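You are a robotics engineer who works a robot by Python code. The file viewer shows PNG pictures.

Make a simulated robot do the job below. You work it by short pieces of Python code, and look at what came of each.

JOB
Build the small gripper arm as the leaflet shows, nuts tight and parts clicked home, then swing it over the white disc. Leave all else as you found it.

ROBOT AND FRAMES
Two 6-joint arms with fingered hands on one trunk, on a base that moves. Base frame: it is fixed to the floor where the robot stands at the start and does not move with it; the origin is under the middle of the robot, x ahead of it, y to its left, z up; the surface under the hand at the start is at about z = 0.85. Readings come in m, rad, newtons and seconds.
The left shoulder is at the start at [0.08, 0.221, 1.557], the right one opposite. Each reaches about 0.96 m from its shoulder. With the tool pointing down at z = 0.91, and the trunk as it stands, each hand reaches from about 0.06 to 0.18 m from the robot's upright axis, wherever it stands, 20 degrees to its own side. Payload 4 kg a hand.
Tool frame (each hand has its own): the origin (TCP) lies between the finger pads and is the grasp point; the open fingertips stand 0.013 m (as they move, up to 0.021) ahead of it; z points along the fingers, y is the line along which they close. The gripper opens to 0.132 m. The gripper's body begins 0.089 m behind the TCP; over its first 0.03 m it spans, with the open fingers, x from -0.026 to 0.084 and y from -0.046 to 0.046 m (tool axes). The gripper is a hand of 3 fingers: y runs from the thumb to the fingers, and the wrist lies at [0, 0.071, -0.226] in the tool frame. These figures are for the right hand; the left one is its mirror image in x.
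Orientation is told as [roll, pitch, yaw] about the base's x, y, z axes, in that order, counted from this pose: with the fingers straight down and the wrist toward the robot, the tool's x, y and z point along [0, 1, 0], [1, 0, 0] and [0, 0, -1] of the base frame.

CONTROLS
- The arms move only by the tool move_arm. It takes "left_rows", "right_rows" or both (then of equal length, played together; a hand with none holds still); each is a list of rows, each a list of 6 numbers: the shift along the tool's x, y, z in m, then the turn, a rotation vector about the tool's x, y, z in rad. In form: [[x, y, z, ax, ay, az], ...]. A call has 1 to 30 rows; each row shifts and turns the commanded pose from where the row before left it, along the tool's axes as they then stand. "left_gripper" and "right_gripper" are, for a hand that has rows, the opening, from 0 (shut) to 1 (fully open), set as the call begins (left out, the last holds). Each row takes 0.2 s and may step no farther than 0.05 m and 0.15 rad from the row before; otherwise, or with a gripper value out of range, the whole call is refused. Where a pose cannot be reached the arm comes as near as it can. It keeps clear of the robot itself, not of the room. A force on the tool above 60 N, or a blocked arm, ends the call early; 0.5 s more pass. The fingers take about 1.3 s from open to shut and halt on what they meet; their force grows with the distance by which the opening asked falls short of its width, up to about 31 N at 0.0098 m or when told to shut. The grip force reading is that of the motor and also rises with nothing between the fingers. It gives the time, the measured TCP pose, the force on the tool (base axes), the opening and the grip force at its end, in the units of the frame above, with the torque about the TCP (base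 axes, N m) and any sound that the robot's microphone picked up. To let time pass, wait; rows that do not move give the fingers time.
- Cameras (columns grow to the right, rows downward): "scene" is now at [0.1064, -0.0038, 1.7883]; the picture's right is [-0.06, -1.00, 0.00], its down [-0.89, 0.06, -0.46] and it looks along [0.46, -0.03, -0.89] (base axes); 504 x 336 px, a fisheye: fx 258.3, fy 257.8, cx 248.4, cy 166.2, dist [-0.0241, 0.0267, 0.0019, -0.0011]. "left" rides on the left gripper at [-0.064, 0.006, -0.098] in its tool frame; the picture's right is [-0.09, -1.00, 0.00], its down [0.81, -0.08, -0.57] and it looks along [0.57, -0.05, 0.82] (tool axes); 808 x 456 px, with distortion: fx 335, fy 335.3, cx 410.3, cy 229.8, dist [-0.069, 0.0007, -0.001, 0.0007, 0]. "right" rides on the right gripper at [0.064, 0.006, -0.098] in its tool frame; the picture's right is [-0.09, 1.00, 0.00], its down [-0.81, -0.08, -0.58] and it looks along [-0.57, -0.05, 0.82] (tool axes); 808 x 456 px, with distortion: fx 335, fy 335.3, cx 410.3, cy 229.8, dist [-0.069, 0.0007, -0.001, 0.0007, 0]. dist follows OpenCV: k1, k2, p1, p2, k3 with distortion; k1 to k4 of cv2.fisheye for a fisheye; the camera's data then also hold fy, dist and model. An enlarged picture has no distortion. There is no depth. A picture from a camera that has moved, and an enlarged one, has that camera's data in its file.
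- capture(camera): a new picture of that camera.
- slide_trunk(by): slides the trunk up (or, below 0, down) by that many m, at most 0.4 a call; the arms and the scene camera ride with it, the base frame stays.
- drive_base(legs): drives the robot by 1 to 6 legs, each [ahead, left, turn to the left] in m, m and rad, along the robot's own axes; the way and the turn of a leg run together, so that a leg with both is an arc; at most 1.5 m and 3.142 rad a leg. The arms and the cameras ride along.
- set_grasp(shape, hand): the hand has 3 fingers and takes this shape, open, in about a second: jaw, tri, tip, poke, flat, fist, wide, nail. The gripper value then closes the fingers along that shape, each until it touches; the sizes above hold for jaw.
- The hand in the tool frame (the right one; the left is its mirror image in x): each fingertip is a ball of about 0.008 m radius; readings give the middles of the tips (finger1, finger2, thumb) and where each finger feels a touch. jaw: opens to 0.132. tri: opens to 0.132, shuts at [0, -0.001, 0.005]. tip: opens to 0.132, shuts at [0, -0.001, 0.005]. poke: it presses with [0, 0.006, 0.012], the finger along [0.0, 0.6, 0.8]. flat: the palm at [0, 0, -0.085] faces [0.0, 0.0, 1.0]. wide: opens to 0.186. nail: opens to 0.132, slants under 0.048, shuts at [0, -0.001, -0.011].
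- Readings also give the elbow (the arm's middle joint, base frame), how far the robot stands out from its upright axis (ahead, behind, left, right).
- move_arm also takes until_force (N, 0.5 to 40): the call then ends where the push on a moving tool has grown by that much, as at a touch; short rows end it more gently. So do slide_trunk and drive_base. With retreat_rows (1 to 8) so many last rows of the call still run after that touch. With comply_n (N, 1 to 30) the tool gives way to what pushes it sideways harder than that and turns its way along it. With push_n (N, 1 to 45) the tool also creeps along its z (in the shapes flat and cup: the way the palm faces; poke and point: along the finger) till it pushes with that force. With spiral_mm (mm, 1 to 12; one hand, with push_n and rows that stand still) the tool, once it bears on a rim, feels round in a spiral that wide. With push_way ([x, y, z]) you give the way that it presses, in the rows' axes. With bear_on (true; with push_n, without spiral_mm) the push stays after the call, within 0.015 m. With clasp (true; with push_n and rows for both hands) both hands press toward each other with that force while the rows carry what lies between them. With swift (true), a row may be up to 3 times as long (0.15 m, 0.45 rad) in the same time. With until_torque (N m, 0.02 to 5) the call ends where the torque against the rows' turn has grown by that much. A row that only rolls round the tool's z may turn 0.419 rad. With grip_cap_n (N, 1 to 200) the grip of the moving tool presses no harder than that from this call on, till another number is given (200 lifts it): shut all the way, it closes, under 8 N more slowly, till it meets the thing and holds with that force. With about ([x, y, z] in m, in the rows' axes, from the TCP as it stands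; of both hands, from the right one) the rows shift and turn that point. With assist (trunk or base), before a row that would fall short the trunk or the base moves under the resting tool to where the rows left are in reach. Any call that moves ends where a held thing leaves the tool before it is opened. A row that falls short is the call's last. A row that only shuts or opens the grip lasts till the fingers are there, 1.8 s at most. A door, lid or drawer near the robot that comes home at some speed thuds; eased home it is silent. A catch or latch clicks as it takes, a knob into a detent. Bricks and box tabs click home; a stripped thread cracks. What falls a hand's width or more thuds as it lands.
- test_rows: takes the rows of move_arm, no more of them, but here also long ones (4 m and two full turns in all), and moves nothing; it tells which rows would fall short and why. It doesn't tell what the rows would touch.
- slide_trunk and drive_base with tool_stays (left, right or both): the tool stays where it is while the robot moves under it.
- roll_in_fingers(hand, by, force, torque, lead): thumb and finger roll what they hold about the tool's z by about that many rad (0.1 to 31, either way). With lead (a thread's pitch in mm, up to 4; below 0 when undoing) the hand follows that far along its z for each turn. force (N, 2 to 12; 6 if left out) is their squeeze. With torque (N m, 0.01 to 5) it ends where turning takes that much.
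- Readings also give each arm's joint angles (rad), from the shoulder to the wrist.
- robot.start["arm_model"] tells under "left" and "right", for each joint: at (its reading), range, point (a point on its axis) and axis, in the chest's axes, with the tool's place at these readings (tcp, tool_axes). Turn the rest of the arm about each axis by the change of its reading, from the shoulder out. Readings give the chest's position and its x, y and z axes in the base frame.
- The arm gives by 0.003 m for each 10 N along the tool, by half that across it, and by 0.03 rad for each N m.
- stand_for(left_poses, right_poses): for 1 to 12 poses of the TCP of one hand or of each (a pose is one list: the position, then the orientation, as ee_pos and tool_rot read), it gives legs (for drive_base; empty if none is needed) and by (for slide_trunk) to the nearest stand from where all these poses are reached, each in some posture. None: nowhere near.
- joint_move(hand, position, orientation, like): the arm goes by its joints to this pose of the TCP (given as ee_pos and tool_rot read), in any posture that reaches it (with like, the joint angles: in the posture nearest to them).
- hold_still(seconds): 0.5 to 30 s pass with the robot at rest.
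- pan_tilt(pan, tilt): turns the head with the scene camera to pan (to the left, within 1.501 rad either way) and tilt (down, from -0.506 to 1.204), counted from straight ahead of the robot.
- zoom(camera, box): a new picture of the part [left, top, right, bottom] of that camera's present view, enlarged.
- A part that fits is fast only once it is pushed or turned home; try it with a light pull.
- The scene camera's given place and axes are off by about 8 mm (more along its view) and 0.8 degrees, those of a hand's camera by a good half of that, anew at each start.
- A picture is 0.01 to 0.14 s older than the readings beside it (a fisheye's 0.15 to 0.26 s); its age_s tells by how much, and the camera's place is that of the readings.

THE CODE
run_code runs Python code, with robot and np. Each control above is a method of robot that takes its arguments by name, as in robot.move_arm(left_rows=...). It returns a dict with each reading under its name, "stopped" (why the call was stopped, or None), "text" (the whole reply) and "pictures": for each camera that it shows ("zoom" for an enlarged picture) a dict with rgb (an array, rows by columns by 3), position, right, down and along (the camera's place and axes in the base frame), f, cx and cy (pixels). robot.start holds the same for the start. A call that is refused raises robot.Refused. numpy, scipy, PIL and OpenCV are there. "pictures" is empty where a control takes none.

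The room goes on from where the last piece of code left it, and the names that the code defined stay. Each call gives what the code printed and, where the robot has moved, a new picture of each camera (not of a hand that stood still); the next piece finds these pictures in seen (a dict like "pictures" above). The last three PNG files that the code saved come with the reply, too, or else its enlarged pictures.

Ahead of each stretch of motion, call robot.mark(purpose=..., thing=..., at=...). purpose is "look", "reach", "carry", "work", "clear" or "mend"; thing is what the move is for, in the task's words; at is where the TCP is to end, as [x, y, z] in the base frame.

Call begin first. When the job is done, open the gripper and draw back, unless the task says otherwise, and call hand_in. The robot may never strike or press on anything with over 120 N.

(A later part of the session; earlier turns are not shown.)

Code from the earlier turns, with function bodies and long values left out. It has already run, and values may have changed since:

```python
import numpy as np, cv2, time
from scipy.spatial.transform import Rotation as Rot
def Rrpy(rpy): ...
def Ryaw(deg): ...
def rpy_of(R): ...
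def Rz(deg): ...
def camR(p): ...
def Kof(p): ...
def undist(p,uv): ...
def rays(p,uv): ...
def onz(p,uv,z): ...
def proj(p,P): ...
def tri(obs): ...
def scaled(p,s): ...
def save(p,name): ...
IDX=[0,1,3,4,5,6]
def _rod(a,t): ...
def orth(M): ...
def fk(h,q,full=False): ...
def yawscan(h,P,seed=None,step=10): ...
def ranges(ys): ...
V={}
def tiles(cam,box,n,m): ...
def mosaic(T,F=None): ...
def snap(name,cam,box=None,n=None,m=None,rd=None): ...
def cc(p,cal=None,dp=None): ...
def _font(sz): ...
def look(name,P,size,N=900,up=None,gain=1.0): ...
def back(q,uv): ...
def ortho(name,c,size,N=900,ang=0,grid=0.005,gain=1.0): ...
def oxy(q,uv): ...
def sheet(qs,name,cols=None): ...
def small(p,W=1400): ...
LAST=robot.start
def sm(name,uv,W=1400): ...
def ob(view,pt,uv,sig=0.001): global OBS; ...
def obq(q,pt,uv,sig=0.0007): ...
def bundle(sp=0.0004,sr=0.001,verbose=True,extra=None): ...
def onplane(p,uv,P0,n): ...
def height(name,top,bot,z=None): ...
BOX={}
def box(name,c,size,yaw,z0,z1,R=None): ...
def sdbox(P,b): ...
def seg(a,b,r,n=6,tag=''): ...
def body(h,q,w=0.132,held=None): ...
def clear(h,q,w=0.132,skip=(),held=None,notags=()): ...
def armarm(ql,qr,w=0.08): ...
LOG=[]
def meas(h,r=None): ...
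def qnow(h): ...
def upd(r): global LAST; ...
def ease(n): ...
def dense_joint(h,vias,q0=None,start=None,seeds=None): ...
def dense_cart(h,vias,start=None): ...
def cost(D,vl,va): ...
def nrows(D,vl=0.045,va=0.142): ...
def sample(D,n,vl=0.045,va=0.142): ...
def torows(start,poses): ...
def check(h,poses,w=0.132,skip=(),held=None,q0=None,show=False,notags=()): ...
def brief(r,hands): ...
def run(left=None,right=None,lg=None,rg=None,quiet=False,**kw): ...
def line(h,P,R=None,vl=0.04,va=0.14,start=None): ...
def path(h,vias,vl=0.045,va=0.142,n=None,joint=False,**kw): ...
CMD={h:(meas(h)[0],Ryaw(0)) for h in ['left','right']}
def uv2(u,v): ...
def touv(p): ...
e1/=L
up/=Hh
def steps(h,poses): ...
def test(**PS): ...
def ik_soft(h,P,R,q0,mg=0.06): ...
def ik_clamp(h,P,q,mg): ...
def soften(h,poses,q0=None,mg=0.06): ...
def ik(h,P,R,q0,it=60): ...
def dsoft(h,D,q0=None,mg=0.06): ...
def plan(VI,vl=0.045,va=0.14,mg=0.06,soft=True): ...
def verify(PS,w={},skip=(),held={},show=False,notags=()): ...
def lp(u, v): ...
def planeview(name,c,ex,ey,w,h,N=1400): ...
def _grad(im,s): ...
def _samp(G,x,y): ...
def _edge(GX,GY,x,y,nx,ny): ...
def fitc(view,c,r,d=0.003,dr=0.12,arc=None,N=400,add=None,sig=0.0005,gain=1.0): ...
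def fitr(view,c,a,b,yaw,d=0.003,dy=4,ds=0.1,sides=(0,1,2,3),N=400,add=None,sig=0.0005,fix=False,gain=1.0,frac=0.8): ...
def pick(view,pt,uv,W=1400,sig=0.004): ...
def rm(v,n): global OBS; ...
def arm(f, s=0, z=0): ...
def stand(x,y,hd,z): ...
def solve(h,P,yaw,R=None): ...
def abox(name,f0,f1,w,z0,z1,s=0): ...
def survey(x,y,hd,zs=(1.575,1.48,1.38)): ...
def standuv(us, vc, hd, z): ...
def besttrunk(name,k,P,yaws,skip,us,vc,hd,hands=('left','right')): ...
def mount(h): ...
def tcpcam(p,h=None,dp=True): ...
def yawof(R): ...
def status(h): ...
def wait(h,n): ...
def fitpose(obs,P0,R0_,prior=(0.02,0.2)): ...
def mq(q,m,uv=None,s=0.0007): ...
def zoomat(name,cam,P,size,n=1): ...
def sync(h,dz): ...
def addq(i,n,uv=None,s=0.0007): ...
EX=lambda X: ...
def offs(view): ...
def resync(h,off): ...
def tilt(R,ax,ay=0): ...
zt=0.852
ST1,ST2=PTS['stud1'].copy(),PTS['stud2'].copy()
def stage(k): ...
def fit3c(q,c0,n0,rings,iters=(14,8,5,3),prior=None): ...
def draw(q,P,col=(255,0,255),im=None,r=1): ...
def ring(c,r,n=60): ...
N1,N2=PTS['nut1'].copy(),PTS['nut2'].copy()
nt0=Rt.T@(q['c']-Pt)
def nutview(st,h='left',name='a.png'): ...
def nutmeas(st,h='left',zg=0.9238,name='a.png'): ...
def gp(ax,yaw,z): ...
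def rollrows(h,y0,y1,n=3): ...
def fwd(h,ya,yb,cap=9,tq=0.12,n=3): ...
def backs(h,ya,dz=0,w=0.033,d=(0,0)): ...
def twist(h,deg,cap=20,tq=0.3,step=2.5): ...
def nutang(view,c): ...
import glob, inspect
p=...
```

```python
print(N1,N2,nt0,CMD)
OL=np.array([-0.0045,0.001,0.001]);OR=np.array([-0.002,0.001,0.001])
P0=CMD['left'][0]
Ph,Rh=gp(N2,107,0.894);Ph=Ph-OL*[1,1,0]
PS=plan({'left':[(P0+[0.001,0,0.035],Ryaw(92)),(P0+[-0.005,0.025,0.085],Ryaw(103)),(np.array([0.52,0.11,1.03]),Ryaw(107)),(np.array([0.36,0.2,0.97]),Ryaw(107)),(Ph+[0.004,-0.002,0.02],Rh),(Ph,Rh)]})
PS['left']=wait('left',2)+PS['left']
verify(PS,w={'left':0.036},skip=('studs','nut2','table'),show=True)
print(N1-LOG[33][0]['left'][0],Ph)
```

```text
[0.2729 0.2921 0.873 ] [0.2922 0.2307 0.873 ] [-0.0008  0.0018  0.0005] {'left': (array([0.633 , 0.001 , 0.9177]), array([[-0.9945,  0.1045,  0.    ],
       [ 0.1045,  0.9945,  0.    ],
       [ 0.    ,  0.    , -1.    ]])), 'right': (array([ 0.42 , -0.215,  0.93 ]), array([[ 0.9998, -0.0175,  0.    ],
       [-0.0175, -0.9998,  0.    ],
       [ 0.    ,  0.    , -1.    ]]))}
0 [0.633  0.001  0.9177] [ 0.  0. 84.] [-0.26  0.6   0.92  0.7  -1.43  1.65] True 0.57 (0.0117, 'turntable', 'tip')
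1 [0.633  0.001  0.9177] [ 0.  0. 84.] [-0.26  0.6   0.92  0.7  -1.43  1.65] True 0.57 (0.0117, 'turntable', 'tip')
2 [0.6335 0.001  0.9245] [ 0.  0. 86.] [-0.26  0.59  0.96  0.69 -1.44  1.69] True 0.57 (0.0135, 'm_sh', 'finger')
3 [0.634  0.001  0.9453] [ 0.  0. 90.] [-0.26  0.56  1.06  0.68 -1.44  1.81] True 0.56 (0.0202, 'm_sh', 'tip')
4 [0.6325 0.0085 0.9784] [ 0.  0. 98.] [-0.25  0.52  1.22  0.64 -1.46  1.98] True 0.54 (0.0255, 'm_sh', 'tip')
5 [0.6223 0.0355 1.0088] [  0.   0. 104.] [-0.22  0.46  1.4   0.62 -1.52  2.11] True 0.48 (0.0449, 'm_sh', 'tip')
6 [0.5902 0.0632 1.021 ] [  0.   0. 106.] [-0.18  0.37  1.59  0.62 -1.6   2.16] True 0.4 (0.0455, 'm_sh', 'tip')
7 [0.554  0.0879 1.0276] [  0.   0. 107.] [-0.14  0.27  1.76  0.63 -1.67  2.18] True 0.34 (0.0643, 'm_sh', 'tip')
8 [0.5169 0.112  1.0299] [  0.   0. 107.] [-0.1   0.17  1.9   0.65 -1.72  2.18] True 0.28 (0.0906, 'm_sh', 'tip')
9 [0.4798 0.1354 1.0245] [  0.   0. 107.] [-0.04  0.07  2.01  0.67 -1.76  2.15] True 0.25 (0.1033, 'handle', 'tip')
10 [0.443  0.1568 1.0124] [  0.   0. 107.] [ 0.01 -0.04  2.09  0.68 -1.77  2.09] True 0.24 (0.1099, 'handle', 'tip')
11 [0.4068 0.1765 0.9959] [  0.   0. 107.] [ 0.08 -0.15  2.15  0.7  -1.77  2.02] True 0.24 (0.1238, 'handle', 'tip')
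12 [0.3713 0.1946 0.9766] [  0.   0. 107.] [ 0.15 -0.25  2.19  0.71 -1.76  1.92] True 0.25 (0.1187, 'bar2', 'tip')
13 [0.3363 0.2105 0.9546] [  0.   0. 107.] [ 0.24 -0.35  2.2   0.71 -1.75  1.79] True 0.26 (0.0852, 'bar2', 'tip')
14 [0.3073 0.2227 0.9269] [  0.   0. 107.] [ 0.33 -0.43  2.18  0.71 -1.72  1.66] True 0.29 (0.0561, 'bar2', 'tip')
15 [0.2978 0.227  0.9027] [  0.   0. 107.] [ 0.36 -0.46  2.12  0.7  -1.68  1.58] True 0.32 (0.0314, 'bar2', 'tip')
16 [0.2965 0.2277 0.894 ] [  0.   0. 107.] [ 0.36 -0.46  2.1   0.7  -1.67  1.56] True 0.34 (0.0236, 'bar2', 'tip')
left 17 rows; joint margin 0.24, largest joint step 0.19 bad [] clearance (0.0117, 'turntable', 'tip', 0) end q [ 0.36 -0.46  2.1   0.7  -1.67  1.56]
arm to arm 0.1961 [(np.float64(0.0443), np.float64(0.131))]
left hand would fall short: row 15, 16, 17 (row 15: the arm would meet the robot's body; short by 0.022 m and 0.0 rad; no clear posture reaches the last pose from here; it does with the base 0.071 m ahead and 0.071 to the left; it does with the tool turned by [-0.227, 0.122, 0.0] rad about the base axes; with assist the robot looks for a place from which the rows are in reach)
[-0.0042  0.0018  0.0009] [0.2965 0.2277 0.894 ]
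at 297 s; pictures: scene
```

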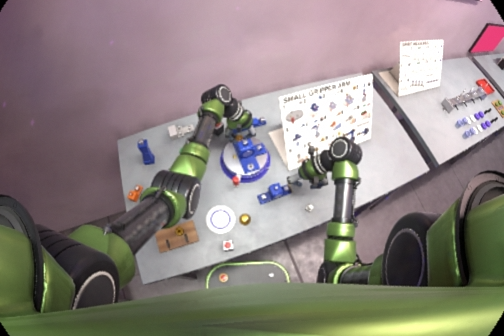

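```python
print(BOX['bar2'])
def tst(h,poses):
    t=robot.test_rows(**{h+'_rows':torows(CMD[h],poses)})['text'].split('fingertips at')[0];return t[:260]
for yw in (60,77,90,100,122,137,150,167,180):
    Pg,Rg=gp(N2,yw,0.872);Pg=Pg-OL*[1,1,0]
    q,m=solve('left',Pg,yw)
    print(yw,round(m,2),q[IDX].round(2),clear('left',q,0.033,('table','nut2')),tst('left',[(P0+[0,0.02,0.09],Ryaw(104)),(np.array([0.36,0.22,0.97]),Rg),(Pg,Rg)]))
q=ortho('s0',N2,0.12,700,grid=0.01);q2=ortho('r6',N2,0.12,700,grid=0.01);sheet([q,q2],'a.png')
```

```text
(array([0.2682, 0.2069, 0.8575]), array([[ 0.9563, -0.2924,  0.    ],
       [ 0.2924,  0.9563,  0.    ],
       [ 0.    ,  0.    ,  1.    ]]), array([0.0155, 0.004 , 0.0075]))
60 -0.08 [ 0.27 -0.32  1.93  0.55 -2.09  0.94] (-0.006, 'bar2', 'tip') left hand would fall short: row 2, 3 (row 2: joint 5 at its end (1 is at the shoulder); short by 0.127 m and 0.297 rad; the last pose is in reach with the trunk moved by 0.05 m; with assist the robot looks for a place from which the rows are in reach)
left 
77 0.07 [ 0.32 -0.36  1.97  0.63 -1.94  1.16] (-0.0009, 'bar2', 'tip') left hand would fall short: row 2, 3 (row 2: joint 5 at its end (1 is at the shoulder); short by 0.066 m and 0.105 rad; another posture of the arm reaches the last pose; with assist the robot looks for a place from which the rows are in reach)
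left 
90 0.2 [ 0.35 -0.4   1.99  0.67 -1.81  1.32] (0.0047, 'bar2', 'tip') left hand would fall short: row 3 (row 3: the arm would meet the robot's body; short by 0.006 m and 0.0 rad; the last pose is in reach with the trunk moved by 0.05 m; with assist the robot looks for a place from which the rows are in reach)
left 
100 0.31 [ 0.36 -0.43  2.01  0.69 -1.7   1.44] (0.009, 'bar2', 'tip') left hand would fall short: row 3 (row 3: the arm would meet the robot's body; short by 0.032 m and 0.0 rad; no clear posture reaches the last pose from here; it does with the base 0.071 m ahead and 0.071 to the left; it does with the tool turned by [-0.262, -
122 0.51 [ 0.36 -0.5   2.06  0.69 -1.43  1.72] (0.0179, 'bar2', 'tip') left hand would fall short: row 3 (row 3: the arm would meet the robot's body; short by 0.07 m and 0.0 rad; no clear posture reaches the last pose from here; it does with the base 0.071 m ahead and 0.071 to the left; it does with the tool turned by [-0.262, 0.
137 0.48 [ 0.32 -0.55  2.08  0.64 -1.23  1.94] (0.0147, 'bar2', 'tip') left hand would fall short: row 3 (row 3: the arm would meet the robot's body; short by 0.068 m and 0.0 rad; no clear posture reaches the last pose from here; it does with the base 0.071 m ahead and 0.071 to the left; it does with the tool turned by [-0.192, 0
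150 0.47 [ 0.27 -0.58  2.1   0.55 -1.06  2.19] (0.0094, 'bar2', 'tip') left hand would fall short: row 3 (row 3: the arm would meet the robot's body; short by 0.05 m and 0.0 rad; no clear posture reaches the last pose from here; it does with the base 0.071 m ahead and 0.071 to the left; it does with the tool turned by [-0.07, 0.2
167 0.38 [ 0.16 -0.61  2.11  0.32 -0.87  2.62] (0.0019, 'bar2', 'tip') every row is in reach
left 
180 -0.06 [ 0.06 -0.62  2.12  0.06 -0.8   3.06] (-0.0037, 'bar2', 'tip') left hand would fall short: row 2, 3 (row 2: joint 6 at its end (1 is at the shoulder); short by 0.037 m and 0.157 rad; another posture of the arm reaches the last pose; with assist the robot looks for a place from which the rows are in reach)
left
at 297 s; pictures: scene, a.png
```

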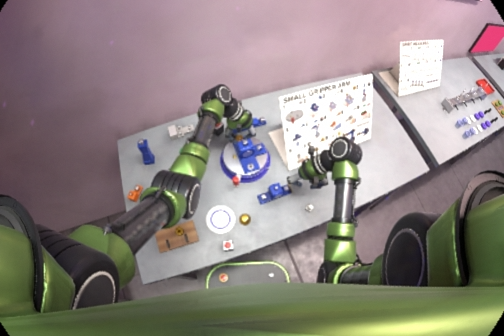

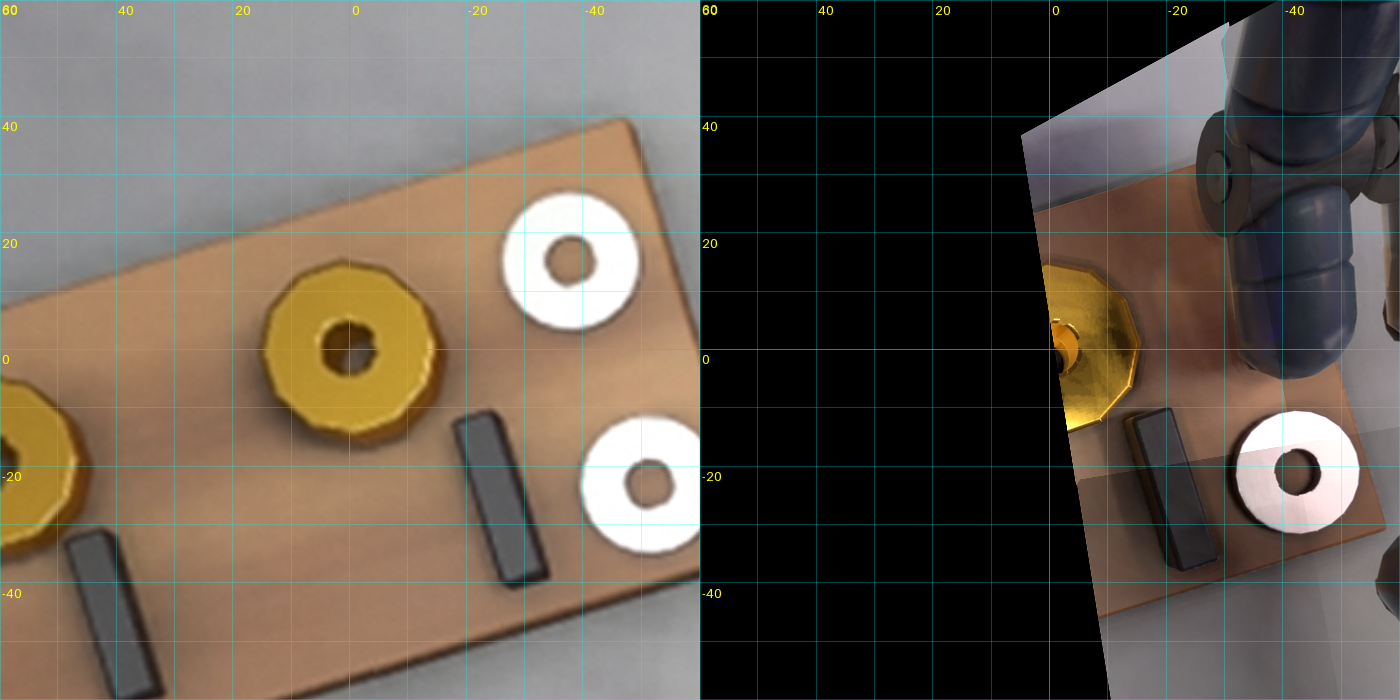

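```python
for yw in (158,161,164,167,170):
    Pg,Rg=gp(N2,yw,0.872);Pg=Pg-OL*[1,1,0]
    q,m=solve('left',Pg,yw)
    print(yw,round(m,2),q[IDX].round(2),clear('left',q,0.033,('table','nut2')),tst('left',[(P0+[0,0.02,0.09],Ryaw(104)),(np.array([0.36,0.22,0.97]),Rg),(Pg+[0,0,0.022],Rg),(Pg,Rg)])[:150])
for yw in (138,115,92):
    Pg,Rg=gp(ST2,yw,0.919);Pg=Pg-OL*[1,1,0]
    q,m=solve('left',Pg,yw)
    print(yw,round(m,2),q[IDX].round(2),clear('left',q,0.033,('table','studs','turntable')),armarm(q,qnow('right')),tst('left',[(P0+[0,0.02,0.09],Ryaw(104)),(Pg+[0,0,0.06],Rg),(Pg,Rg)])[:150])
print(nutang('s0',N2))
```

```text
158 0.46 [ 0.22 -0.6   2.11  0.46 -0.96  2.37] (0.0059, 'bar2', 'tip') left hand would fall short: row 3, 4 (row 3: the arm would meet the robot's body; short by 0.022 m and 0.0 rad; no clear posture reaches the last pose
161 0.45 [ 0.2  -0.61  2.11  0.42 -0.93  2.45] (0.0046, 'bar2', 'tip') left hand would fall short: row 3, 4 (row 3: the arm would meet the robot's body; short by 0.014 m and 0.0 rad; the last pose is in reach with the tru
164 0.45 [ 0.18 -0.61  2.11  0.38 -0.9   2.54] (0.0032, 'bar2', 'tip') left hand would fall short: row 3, 4 (row 3: the arm would meet the robot's body; short by 0.005 m and 0.0 rad; the last pose is in reach with the tru
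167 0.38 [ 0.16 -0.61  2.11  0.32 -0.87  2.62] (0.0019, 'bar2', 'tip') every row is in reach
left 
170 0.28 [ 0.14 -0.62  2.12  0.27 -0.84  2.72] (0.0005, 'bar2', 'tip') every row is in reach
left 
138 0.14 [-0.49  0.16  1.58  0.18 -1.07  2.86] (0.0004, 'm_sh', 'finger') 0.1188 every row is in reach
left 
115 0.61 [-0.43  0.19  1.54  0.46 -1.2   2.39] (0.0135, 'm_sh', 'finger') 0.1182 every row is in reach
left 
92 0.6 [-0.4   0.25  1.46  0.63 -1.41  2.  ] (-0.002, 'm_sh', 'finger') 0.1034 every row is in reach
left 
(np.float32(3.6), np.float32(0.4))
at 297 s; pictures: scene
```

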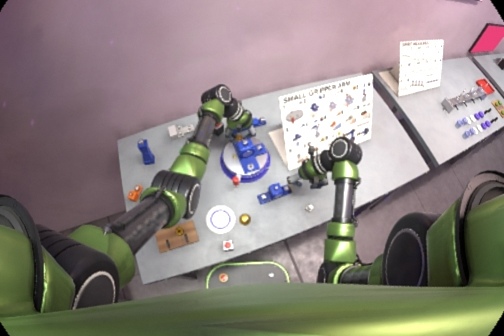

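```python
Ph,Rh=gp(N2,168,0.894);Ph=Ph-OL*[1,1,0]
PS=plan({'left':[(P0+[0.001,0,0.035],Ryaw(92)),(P0+[-0.005,0.025,0.085],Ryaw(103)),(np.array([0.52,0.12,1.03]),Ryaw(122)),(np.array([0.38,0.215,0.98]),Ryaw(152)),(Ph+[0.012,0.002,0.028],Ryaw(167)),(Ph,Rh)]})
PS['left']=wait('left',2)+PS['left']+[PS['left'][-1]]
verify(PS,w={'left':0.036},skip=('studs','nut2','table'))
t=robot.test_rows(left_rows=torows(CMD['left'],PS['left']))['text']
if 'every row is in reach' in t:
    robot.mark(purpose='reach',thing='second nut',at=[0.292,0.231,0.873])
    r=run(**PS,lg=0.036/0.132)
    status('left')
    snap('l6','left',box=[250,90,570,330],n=2,m=2)
    q=fitc('l6',N2,0.0143,d=0.004,dr=0.04);print(q['c'],q['r'],nutang('l6',q['c']),offs('l6'))
    save(small(V['l6'],1200),'a.png');save(q,'b.png')
```

```text
left 19 rows; joint margin 0.28, largest joint step 0.19 bad [] clearance (0.0117, 'turntable', 'tip', 0) end q [ 0.15 -0.62  2.18  0.29 -0.92  2.68]
arm to arm 0.1963 [(np.float64(0.0417), np.float64(0.1297))]
every row is in reach
t=303.1 stopped: None {"left joints allow a turn about the tool's z of": [0.0, -0.175]}
  left [0.2984 0.2312 0.8943] [ -0.34  -0.29 167.48] err mm [0.  2.7 0.3] F [-0.8, -0.2, 0.6] M [0.02, -0.01, 0.01] w 0.0358 grip 0.1 q [ 0.17 -0.63  2.19  0.3  -0.92  2.65] chest z 1.4877
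left cam tcp [0.2979 0.2326 0.8945] [ -0.44  -0.22 167.41] | read [0.2984 0.2312 0.8943] [ -0.34  -0.29 167.48] | cmd [0.2984 0.2285 0.894 ] [  0.   0. 168.] | cam-cmd [-0.5  4.   0.5] read-cmd [0.  2.7 0.3]
[0.2922 0.2319 0.873 ] 0.013852735839103179 (np.float32(3.8), np.float32(0.93)) (array([-0.0005,  0.004 ,  0.0005]), np.float64(-0.5949090083504984))
at 303 s; pictures: scene, left, a.png, b.png
```

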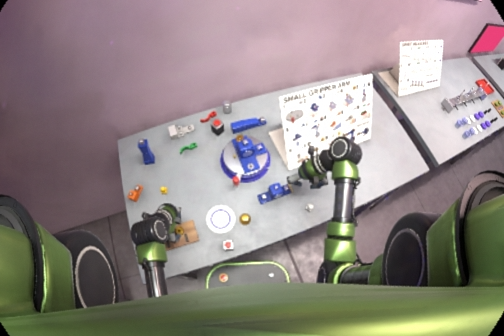

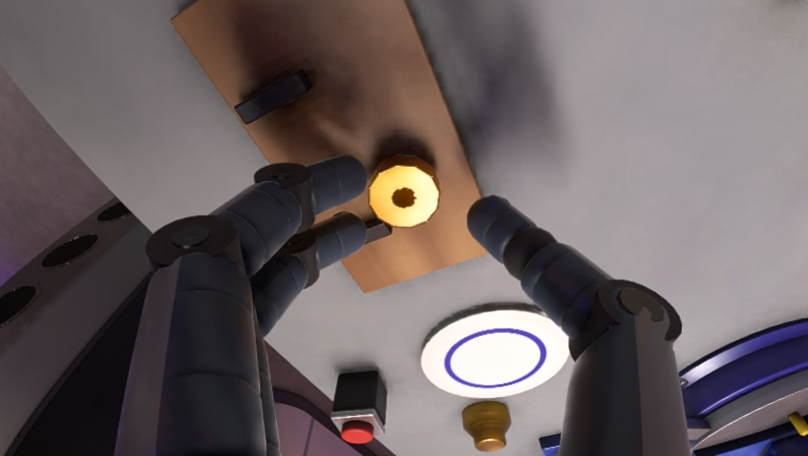

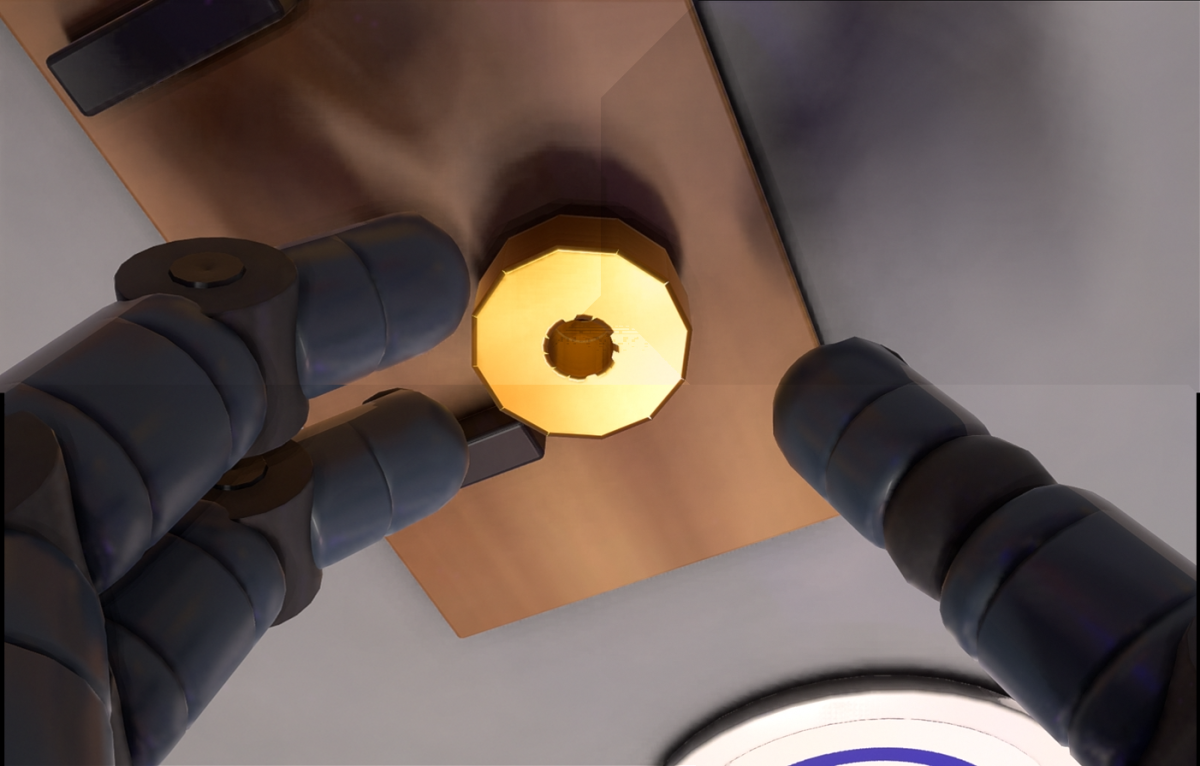

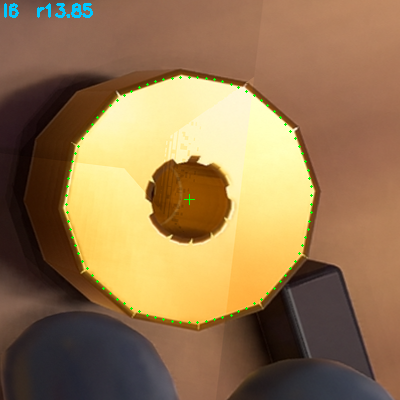

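```python
def avgR(A,B): return Rot.from_matrix([A,B]).mean().as_matrix()
def reset(h,view=None):
    """the commanded pose taken anew from the camera's place and the readings (hand free and at rest)"""
    P,R=tcpcam(view) if view else tcpcam(robot.capture(camera=h)['pictures'][h],h);Pm,Rm=meas(h);CMD[h]=(P,avgR(R,Rm))
reset('left','l6')
Pg,Rg=gp(q['c'],168,0.8731);print(Pg,CMD['left'][0])
Pc=CMD['left'][0]
PS=plan({'left':[(np.r_[Pg[:2],Pc[2]-0.006],Rg),(Pg,Rg)]},vl=0.008)
t=robot.test_rows(left_rows=torows(CMD['left'],PS['left']))['text'];print(len(PS['left']),t[:200])
if 'every row is in reach' in t:
    r=run(**PS,lg=0.033/0.132)
    P,R=status('left');print('nut in tool',R.T@(q['c']-P))
    p=robot.capture(camera='left')['pictures']['left']
    zoomat('t1','left',N2,0.06);q2=fitc('t1',N2,0.0140,d=0.003,dr=0.04);P,R=tcpcam('t1');print(R.T@(q2['c']-P));save(small(V['t1'],1000),'a.png')
```

```text
[0.2939 0.2308 0.8731] [0.2979 0.2326 0.8945]
5 every row is in reach
left fingertips at the last pose, as now bent (base frame): [[0.271, 0.248, 0.87], [0.266, 0.224, 0.87], [0.32, 0.225, 0.871]]
t=304.5 stopped: None {"left joints allow a turn about the tool's z of": [0.0, -0.175]}
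  left [0.2942 0.2312 0.8736] [  0.06   0.29 167.93] err mm [0.3 0.4 0.5] F [0.0, -0.1, 0.5] M [-0.01, -0.01, -0.02] w 0.0321 grip 0.1 q [ 0.18 -0.64  2.13  0.33 -0.85  2.62] chest z 1.4877
left cam tcp [0.2938 0.2314 0.8748] [ -0.07   0.24 167.77] | read [0.2942 0.2312 0.8736] [  0.06   0.29 167.93] | cmd [0.2939 0.2308 0.8731] [  0.   0. 168.] | cam-cmd [-0.1  0.7  1.7] read-cmd [0.3 0.4 0.5]
nut in tool [-0.0001  0.0017  0.0018]
[0.0003 0.0018 0.0018]
at 305 s; pictures: scene, left, a.png
```

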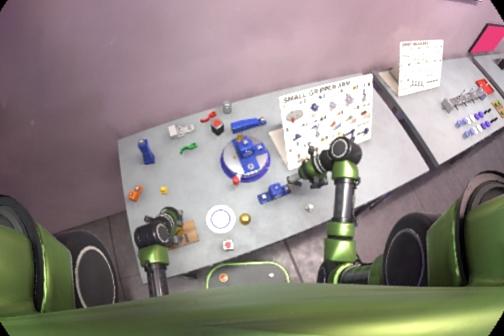

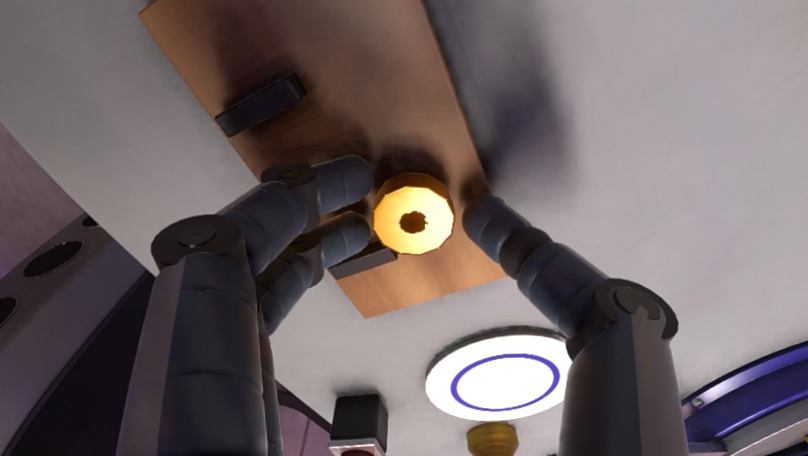

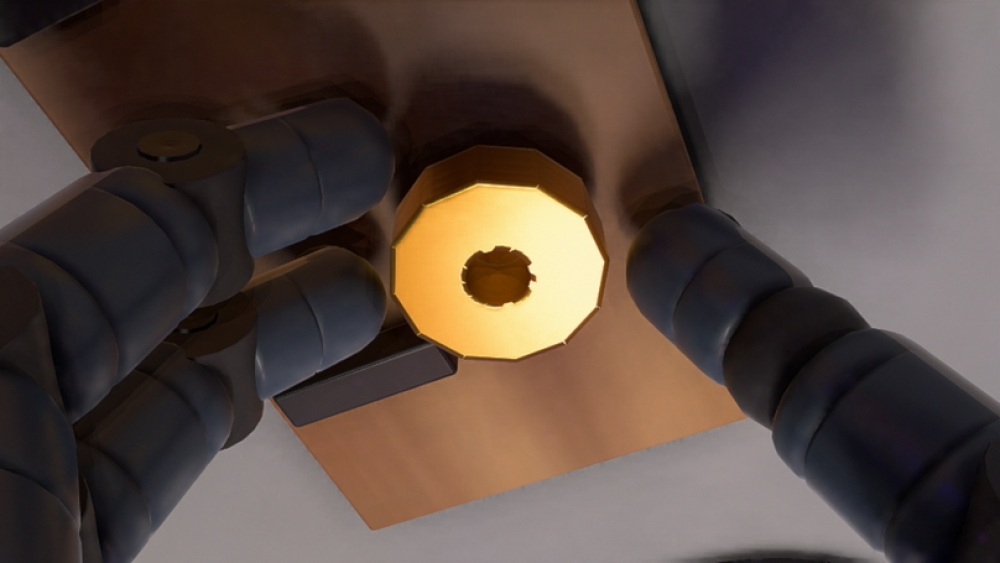

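```python
Pg,Rg=CMD['left'];Pg=Pg-[0,0,0.0008]
r=run(left=[(Pg,Rg)]*3,lg=0.0,grip_cap_n=10)
print(r['left_fingertips'],r['left_touch'])
BOX.pop('nut2',None)
Ps,Rs=gp(ST2,134,0.941)
PS=plan({'left':[(Pg+[0.002,0,0.025],Ryaw(168)),(np.array([0.35,0.18,0.96]),Ryaw(158)),(np.array([0.44,0.06,1.0]),Ryaw(140)),(np.array([0.495,-0.028,0.985]),Ryaw(134)),(Ps+[-0.001,0,0.015],Rs),(Ps,Rs)]})
PS['left']+=[PS['left'][-1]]
verify(PS,w={'left':0.023},skip=('table','bar2','studs'),held={'left':[([0,0.002,0.006],0.016)]},show=True)
```

```text
t=306.1 stopped: None {'left_mean force': [-0.1, -0.32, 0.0], 'left_touch': [[-0.0082, 0.0128, 0.0049], [0.0081, 0.0139, 0.0064], [0.0015, -0.0128, 0.0043]], 'right_mean force': [-0.33, 0.09, 0.03], "left joints allow a turn about the tool's z of": [0.0, -0.175]}
  left [0.2943 0.2312 0.8735] [  0.06   0.29 167.93] err mm [0.4 0.4 1.2] F [0.7, 0.0, 0.0] M [0.05, 0.0, 0.01] w 0.0201 grip 8.2 q [ 0.18 -0.64  2.13  0.33 -0.85  2.62] chest z 1.4877
[[-0.012, 0.0165, 0.0056], [0.0117, 0.0188, 0.0065], [-0.0001, -0.019, 0.0041]] [[-0.0082, 0.0128, 0.0049], [0.0081, 0.0139, 0.0064], [0.0015, -0.0128, 0.0043]]
0 [0.2942 0.2308 0.8807] [  0.   0. 168.] [ 0.17 -0.63  2.14  0.32 -0.88  2.64] True 0.36 (0.1226, 'yellow', 'finger')
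1 [0.298  0.2298 0.9054] [  0.   0. 168.] [ 0.16 -0.62  2.22  0.3  -0.95  2.67] True 0.33 (0.1286, 'yellow', 'finger')
2 [0.318  0.2124 0.9344] [  0.   0. 164.] [ 0.07 -0.57  2.27  0.25 -1.05  2.75] True 0.26 (0.1258, 'motorB', 'tip')
3 [0.3435 0.1869 0.9555] [  0.   0. 159.] [-0.04 -0.48  2.29  0.23 -1.14  2.79] True 0.21 (0.1207, 'motorB', 'tip')
4 [0.3689 0.1581 0.9724] [  0.   0. 154.] [-0.13 -0.39  2.27  0.22 -1.23  2.82] True 0.18 (0.1238, 'motorB', 'tip')
5 [0.3931 0.1268 0.9862] [  0.   0. 149.] [-0.22 -0.29  2.24  0.22 -1.29  2.83] True 0.18 (0.0927, 'handle', 'tip')
6 [0.4168 0.0938 0.9961] [  0.   0. 144.] [-0.29 -0.18  2.19  0.22 -1.34  2.83] True 0.18 (0.0661, 'handle', 'tip')
7 [0.4404 0.0594 1.    ] [  0.   0. 140.] [-0.35 -0.09  2.1   0.23 -1.36  2.83] True 0.18 (0.0487, 'handle', 'held')
8 [0.4603 0.0227 0.9979] [  0.   0. 137.] [-0.42 -0.    2.01  0.22 -1.34  2.84] True 0.17 (0.0409, 'handle', 'held')
9 [ 0.4801 -0.0137  0.9918] [  0.   0. 135.] [-0.48  0.08  1.89  0.21 -1.31  2.84] True 0.16 (0.0427, 'handle', 'held')
10 [ 0.5071 -0.0314  0.9727] [  0.   0. 134.] [-0.48  0.15  1.75  0.22 -1.23  2.82] True 0.18 (0.0261, 'm_sh', 'tip')
11 [ 0.5152 -0.0328  0.9494] [  0.   0. 134.] [-0.48  0.16  1.66  0.23 -1.17  2.8 ] True 0.2 (0.0133, 'm_sh', 'tip')
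12 [ 0.5155 -0.0328  0.941 ] [  0.   0. 134.] [-0.48  0.16  1.64  0.23 -1.14  2.79] True 0.21 (0.0103, 'm_sh', 'tip')
13 [ 0.5155 -0.0328  0.941 ] [  0.   0. 134.] [-0.48  0.16  1.64  0.23 -1.14  2.79] True 0.21 (0.0103, 'm_sh', 'tip')
left 14 rows; joint margin 0.16, largest joint step 0.15 bad [] clearance (0.0103, 'm_sh', 'tip', 12) end q [-0.48  0.16  1.64  0.23 -1.14  2.79]
arm to arm 0.1204 [(np.float64(0.0419), np.float64(0.0922))]
every row is in reach
at 306 s; pictures: scene, left
```

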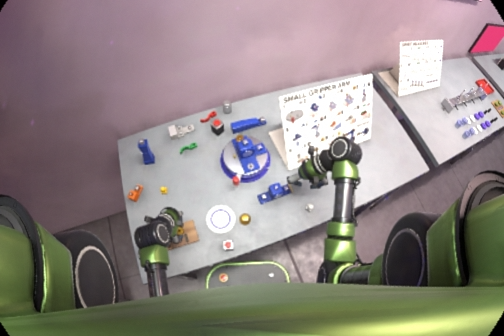

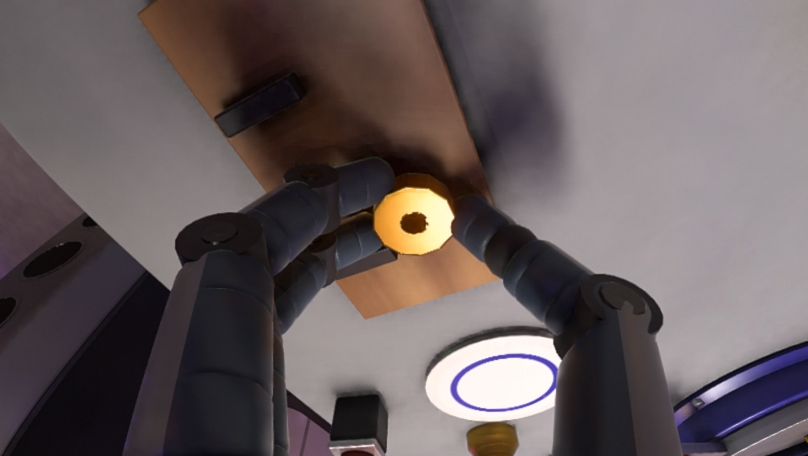

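```python
zoomat('t1','left',N2,0.06);q2=fitc('t1',N2,0.0140,d=0.003,dr=0.04);P,R=tcpcam('t1');print('before',R.T@(q2['c']-P),q2['r'],P)
robot.mark(purpose='carry',thing='second nut',at=[0.515,-0.031,0.925])
r=run(**PS)
print(r['left_fingertips'],r.get('left_touch'))
status('left')
zoomat('l7','left',ST2+[0,0,0.01],0.07);P,R=tcpcam('l7')
qa=fitc('l7',P+R@nt0,0.0143,d=0.003,dr=0.04,gain=1.3);print('nut',qa['c'],qa['r'],R.T@(qa['c']-P))
v=look('l7',ST2+[0,0,0.008],0.06,900,gain=1.4)
save(draw(v,np.vstack([ring(qa['c'],qa['r']),ring(ST2,0.003),ring(ST2-[0,0,0.0135],0.0117)])),'a.png')
```

```text
before [0.0004 0.0014 0.0017] 0.01398794973583467 [0.2939 0.2314 0.8747]
t=309.9 stopped: None {'left_touch': [[-0.0082, 0.012, 0.0048], [0.0087, 0.0138, 0.0064], [0.0012, -0.0119, 0.0045]], "left joints allow a turn about the tool's z of": [1.571, -0.175]}
  left [ 0.5158 -0.0335  0.9432] [ -0.17   0.   133.96] err mm [ 0.3 -0.7  2.2] F [-0.6, 0.3, -1.0] M [-0.01, -0.02, 0.01] w 0.0199 grip 10.6 q [-0.49  0.15  1.66  0.22 -1.15  2.8 ] chest z 1.4882
[[-0.012, 0.0165, 0.0056], [0.0117, 0.0188, 0.0065], [-0.0001, -0.019, 0.0041]] [[-0.0082, 0.012, 0.0048], [0.0087, 0.0138, 0.0064], [0.0012, -0.0119, 0.0045]]
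left cam tcp [ 0.5161 -0.0332  0.9425] [ -0.19   0.04 133.97] | read [ 0.5158 -0.0335  0.9432] [ -0.17   0.   133.96] | cmd [ 0.5155 -0.0328  0.941 ] [  0.   0. 134.] | cam-cmd [ 0.6 -0.4  1.5] read-cmd [ 0.3 -0.7  2.2]
nut [ 0.5151 -0.0318  0.942 ] 0.013962508305346805 [-0.0002  0.0017  0.0005]
at 310 s; pictures: scene, left, a.png
```

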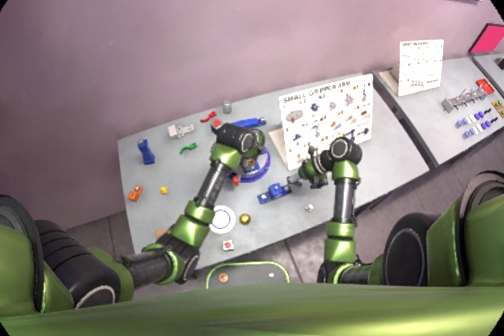

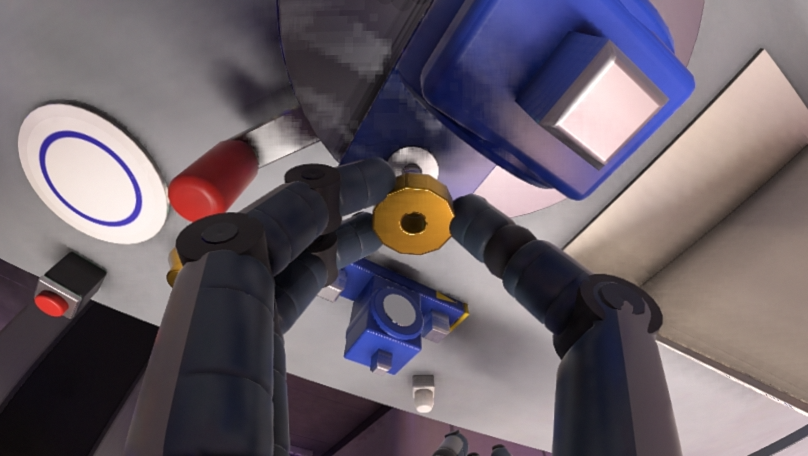

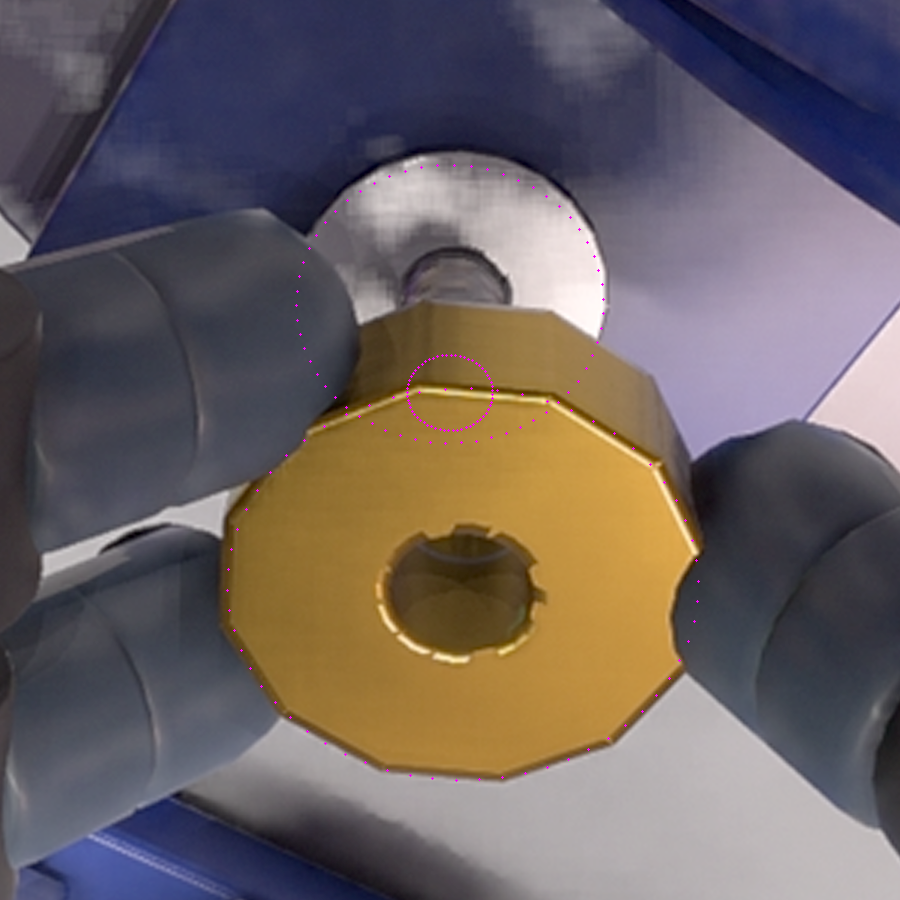

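```python
qw=fitc('l7',np.r_[ST2[:2],0.904],0.0119,d=0.002,dr=0.04,arc=[-30,95]);qs=fitc('l7',np.r_[ST2[:2],0.904],0.0044,d=0.002,dr=0.12,arc=[-35,120])
print(qw['c'],qw['r'],qs['c'],qs['r'])
nt=np.array([0.0001,0.0016,0.0011]);cn=P+R@nt;print('nut',cn)
sheet([qw,qs],'a.png')
```

```text
[ 0.5158 -0.0301  0.904 ] 0.011538745131081538 [ 0.5157 -0.0304  0.904 ] 0.004300778688770705
nut [ 0.5149 -0.0321  0.9414]
at 310 s; pictures: a.png
```

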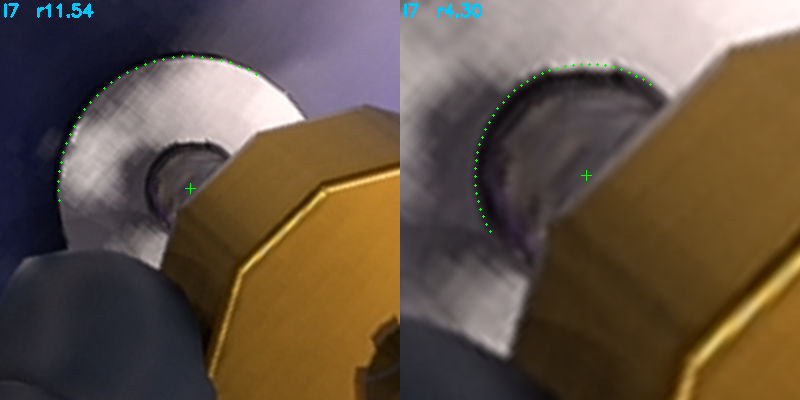

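```python
Pc,Rc=CMD['left'];dz0=0.0018
Pa=Pc+[0.0005,0.0015,-0.003]
ps=[(Pa,Rc)]+[(np.r_[Pa[:2],z],Rc) for z in (0.934,0.931,0.928,0.926,0.9245,0.9235,0.9225,0.9215,0.9205,0.9195)]
r=run(left=ps,until_force=3)
print(r['left_fingertips'],r.get('left_touch'))
status('left');c,Pt,Rt=nutmeas(ST2,zg=0.9238)
```

```text
t=312.4 stopped: stopped in row 10 (left hand): the force on the tool changed by as much as was asked; the commanded pose now lies on the row's line, as far along as the tool got {'left_touch': [[-0.0085, 0.0113, 0.005], [0.0098, 0.0138, 0.0061], [0.0009, -0.0127, 0.0039]], "left joints allow a turn about the tool's z of": [1.745, -0.175], 'stopped in row 10 (left hand)': "the force on the tool changed by as much as was asked; the commanded pose now lies on the row's line, as far along as the tool got"}
  left [ 0.5166 -0.032   0.9257] [ -0.17  -0.11 133.96] err mm [ 0.6 -0.7  6.2] F [-0.5, -2.2, -1.9] M [-0.01, 0.06, -0.01] w 0.02 grip 10.1 q [-0.48  0.14  1.62  0.22 -1.1   2.79] chest z 1.4881
[[-0.0123, 0.0168, 0.0048], [0.0117, 0.0188, 0.0065], [-0.0001, -0.019, 0.0041]] [[-0.0085, 0.0113, 0.005], [0.0098, 0.0138, 0.0061], [0.0009, -0.0127, 0.0039]]
left cam tcp [ 0.5151 -0.0316  0.925 ] [ -0.29  -0.1  133.99] | read [ 0.5166 -0.032   0.9257] [ -0.17  -0.11 133.96] | cmd [ 0.516  -0.0313  0.9195] [  0.   0. 134.] | cam-cmd [-1.  -0.3  5.5] read-cmd [ 0.6 -0.7  6.2]
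nut [ 0.5139 -0.0312  0.9238] r 0.01426 in tool [0.0005 0.0011 0.0012] tcp [ 0.5151 -0.0316  0.925 ]
at 312 s; pictures: scene, left, a.png
```

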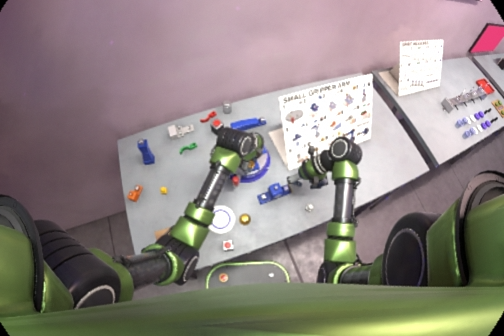

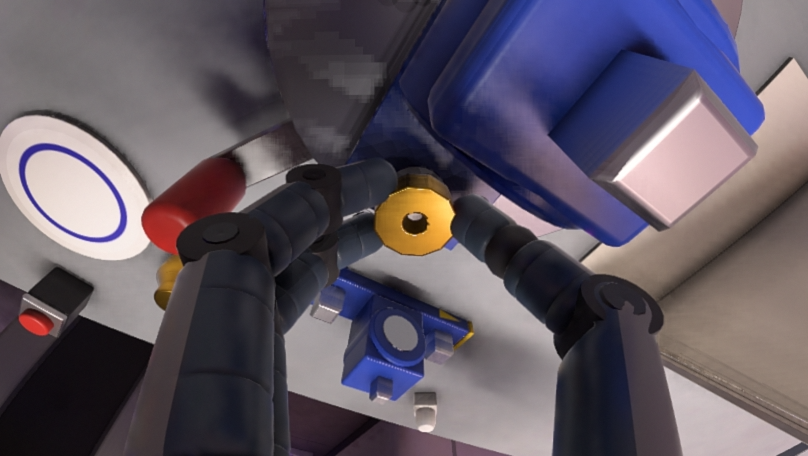

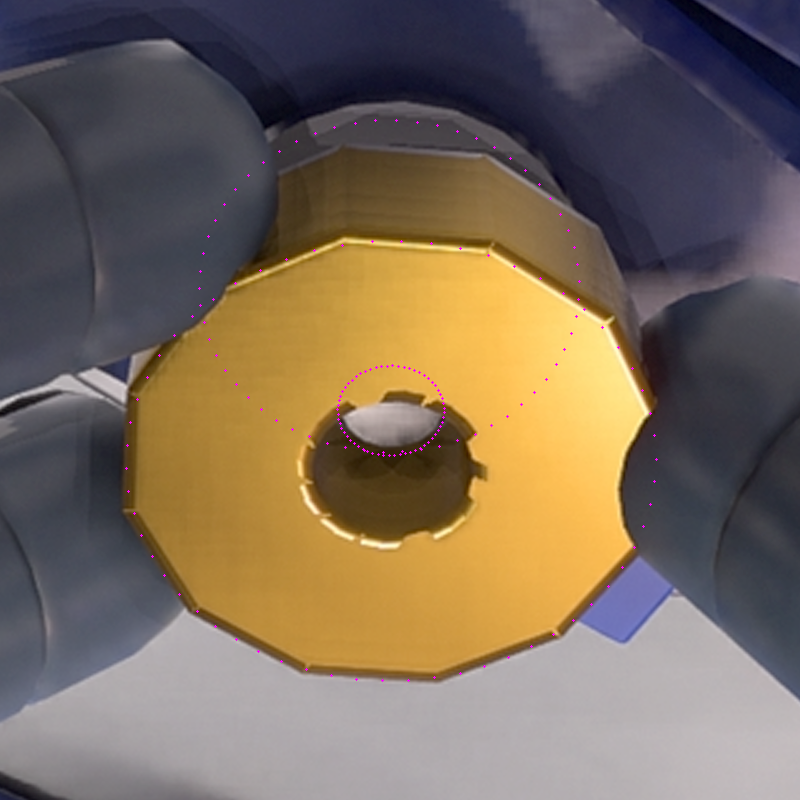

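```python
Rc=CMD['left'][1];CMD['left']=(np.array([0.5157,-0.0315,0.9252]),Rc)
Pc=CMD['left'][0];nn=np.array([0.0005,0.0011,0]);AS2=Pc+Rc@nn+[0,-0.0003,0];print(AS2)
robot.mark(purpose='work',thing='second nut',at=[0.515,-0.031,0.919])
ps=[(np.r_[AS2[:2],0.9246]-Ryaw(y)@nn,Ryaw(y)) for y in np.linspace(134,93,7)[1:]]
r=run(left=ps,until_torque=0.12)
print(r['left_fingertips'],r.get('left_touch'))
if not r['stopped']:
    d=AS2[:2]-CMD['left'][0][:2]
    for k in range(2):
        r=backs('left',138,0.00016,d=d if k==0 else (0,0));print('  back',r['left_ft_force'],r['left_moment'],r['stopped'],r.get('left_touch'))
        if r['stopped']:break
        r=fwd('left',138,93)
        print('  ',r.get('left_touch'))
        if r['stopped']:break
status('left');c,Pt,Rt=nutmeas(ST2,zg=0.9238)
```

```text
[ 0.5146 -0.0314  0.9252]
t=314.1 stopped: None {'left_touch': [[-0.0078, 0.0109, 0.0054], [0.0098, 0.013, 0.0058], [0.0009, -0.0146, 0.004]], "left joints allow a turn about the tool's z of": [1.047, -0.873]}
  left [ 0.5165 -0.0325  0.9255] [ 0.   -0.23 93.16] err mm [ 1.4 -0.1  0.9] F [-0.7, -2.8, -1.4] M [0.01, -0.02, 0.08] w 0.0201 grip 10.1 q [-0.4   0.23  1.51  0.62 -1.42  2.03] chest z 1.4878
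[[-0.0123, 0.0168, 0.0048], [0.0117, 0.0181, 0.0073], [0.0005, -0.0194, 0.0036]] [[-0.0078, 0.0109, 0.0054], [0.0098, 0.013, 0.0058], [0.0009, -0.0146, 0.004]]
  back [-0.1, 0.2, -0.2] [0.01, 0.0, -0.02] None None
t 318.6 yaw 92.9 F [3.2, -0.8, 0.4] Mz 0.06 w 0.0204 9.0 None []
   [[-0.0079, 0.009, 0.0049], [0.0103, 0.0108, 0.0062], [0.0012, -0.015, 0.0045]]
  back [-0.3, 0.1, 0.0] [0.03, -0.02, 0.01] None None
t 323.2 yaw 92.9 F [2.2, -2.5, -0.2] Mz 0.01 w 0.0222 8.9 None []
   [[-0.0087, 0.009, 0.0049], [0.0108, 0.0115, 0.0048], [0.0027, -0.0145, 0.0043]]
left cam tcp [ 0.5146 -0.0298  0.9229] [-0.02  0.1  92.98] | read [ 0.5161 -0.0313  0.9231] [ 0.   -0.06 92.93] | cmd [ 0.5146 -0.0314  0.9243] [ 0.  0. 93.] | cam-cmd [ 0.1  1.6 -1.4] read-cmd [ 1.5  0.1 -1.2]
nut [ 0.5151 -0.0304  0.9238] r 0.01429 in tool [-0.0004 -0.0006 -0.0009] tcp [ 0.5146 -0.0298  0.9229]
at 323 s; pictures: scene, left, a.png
```

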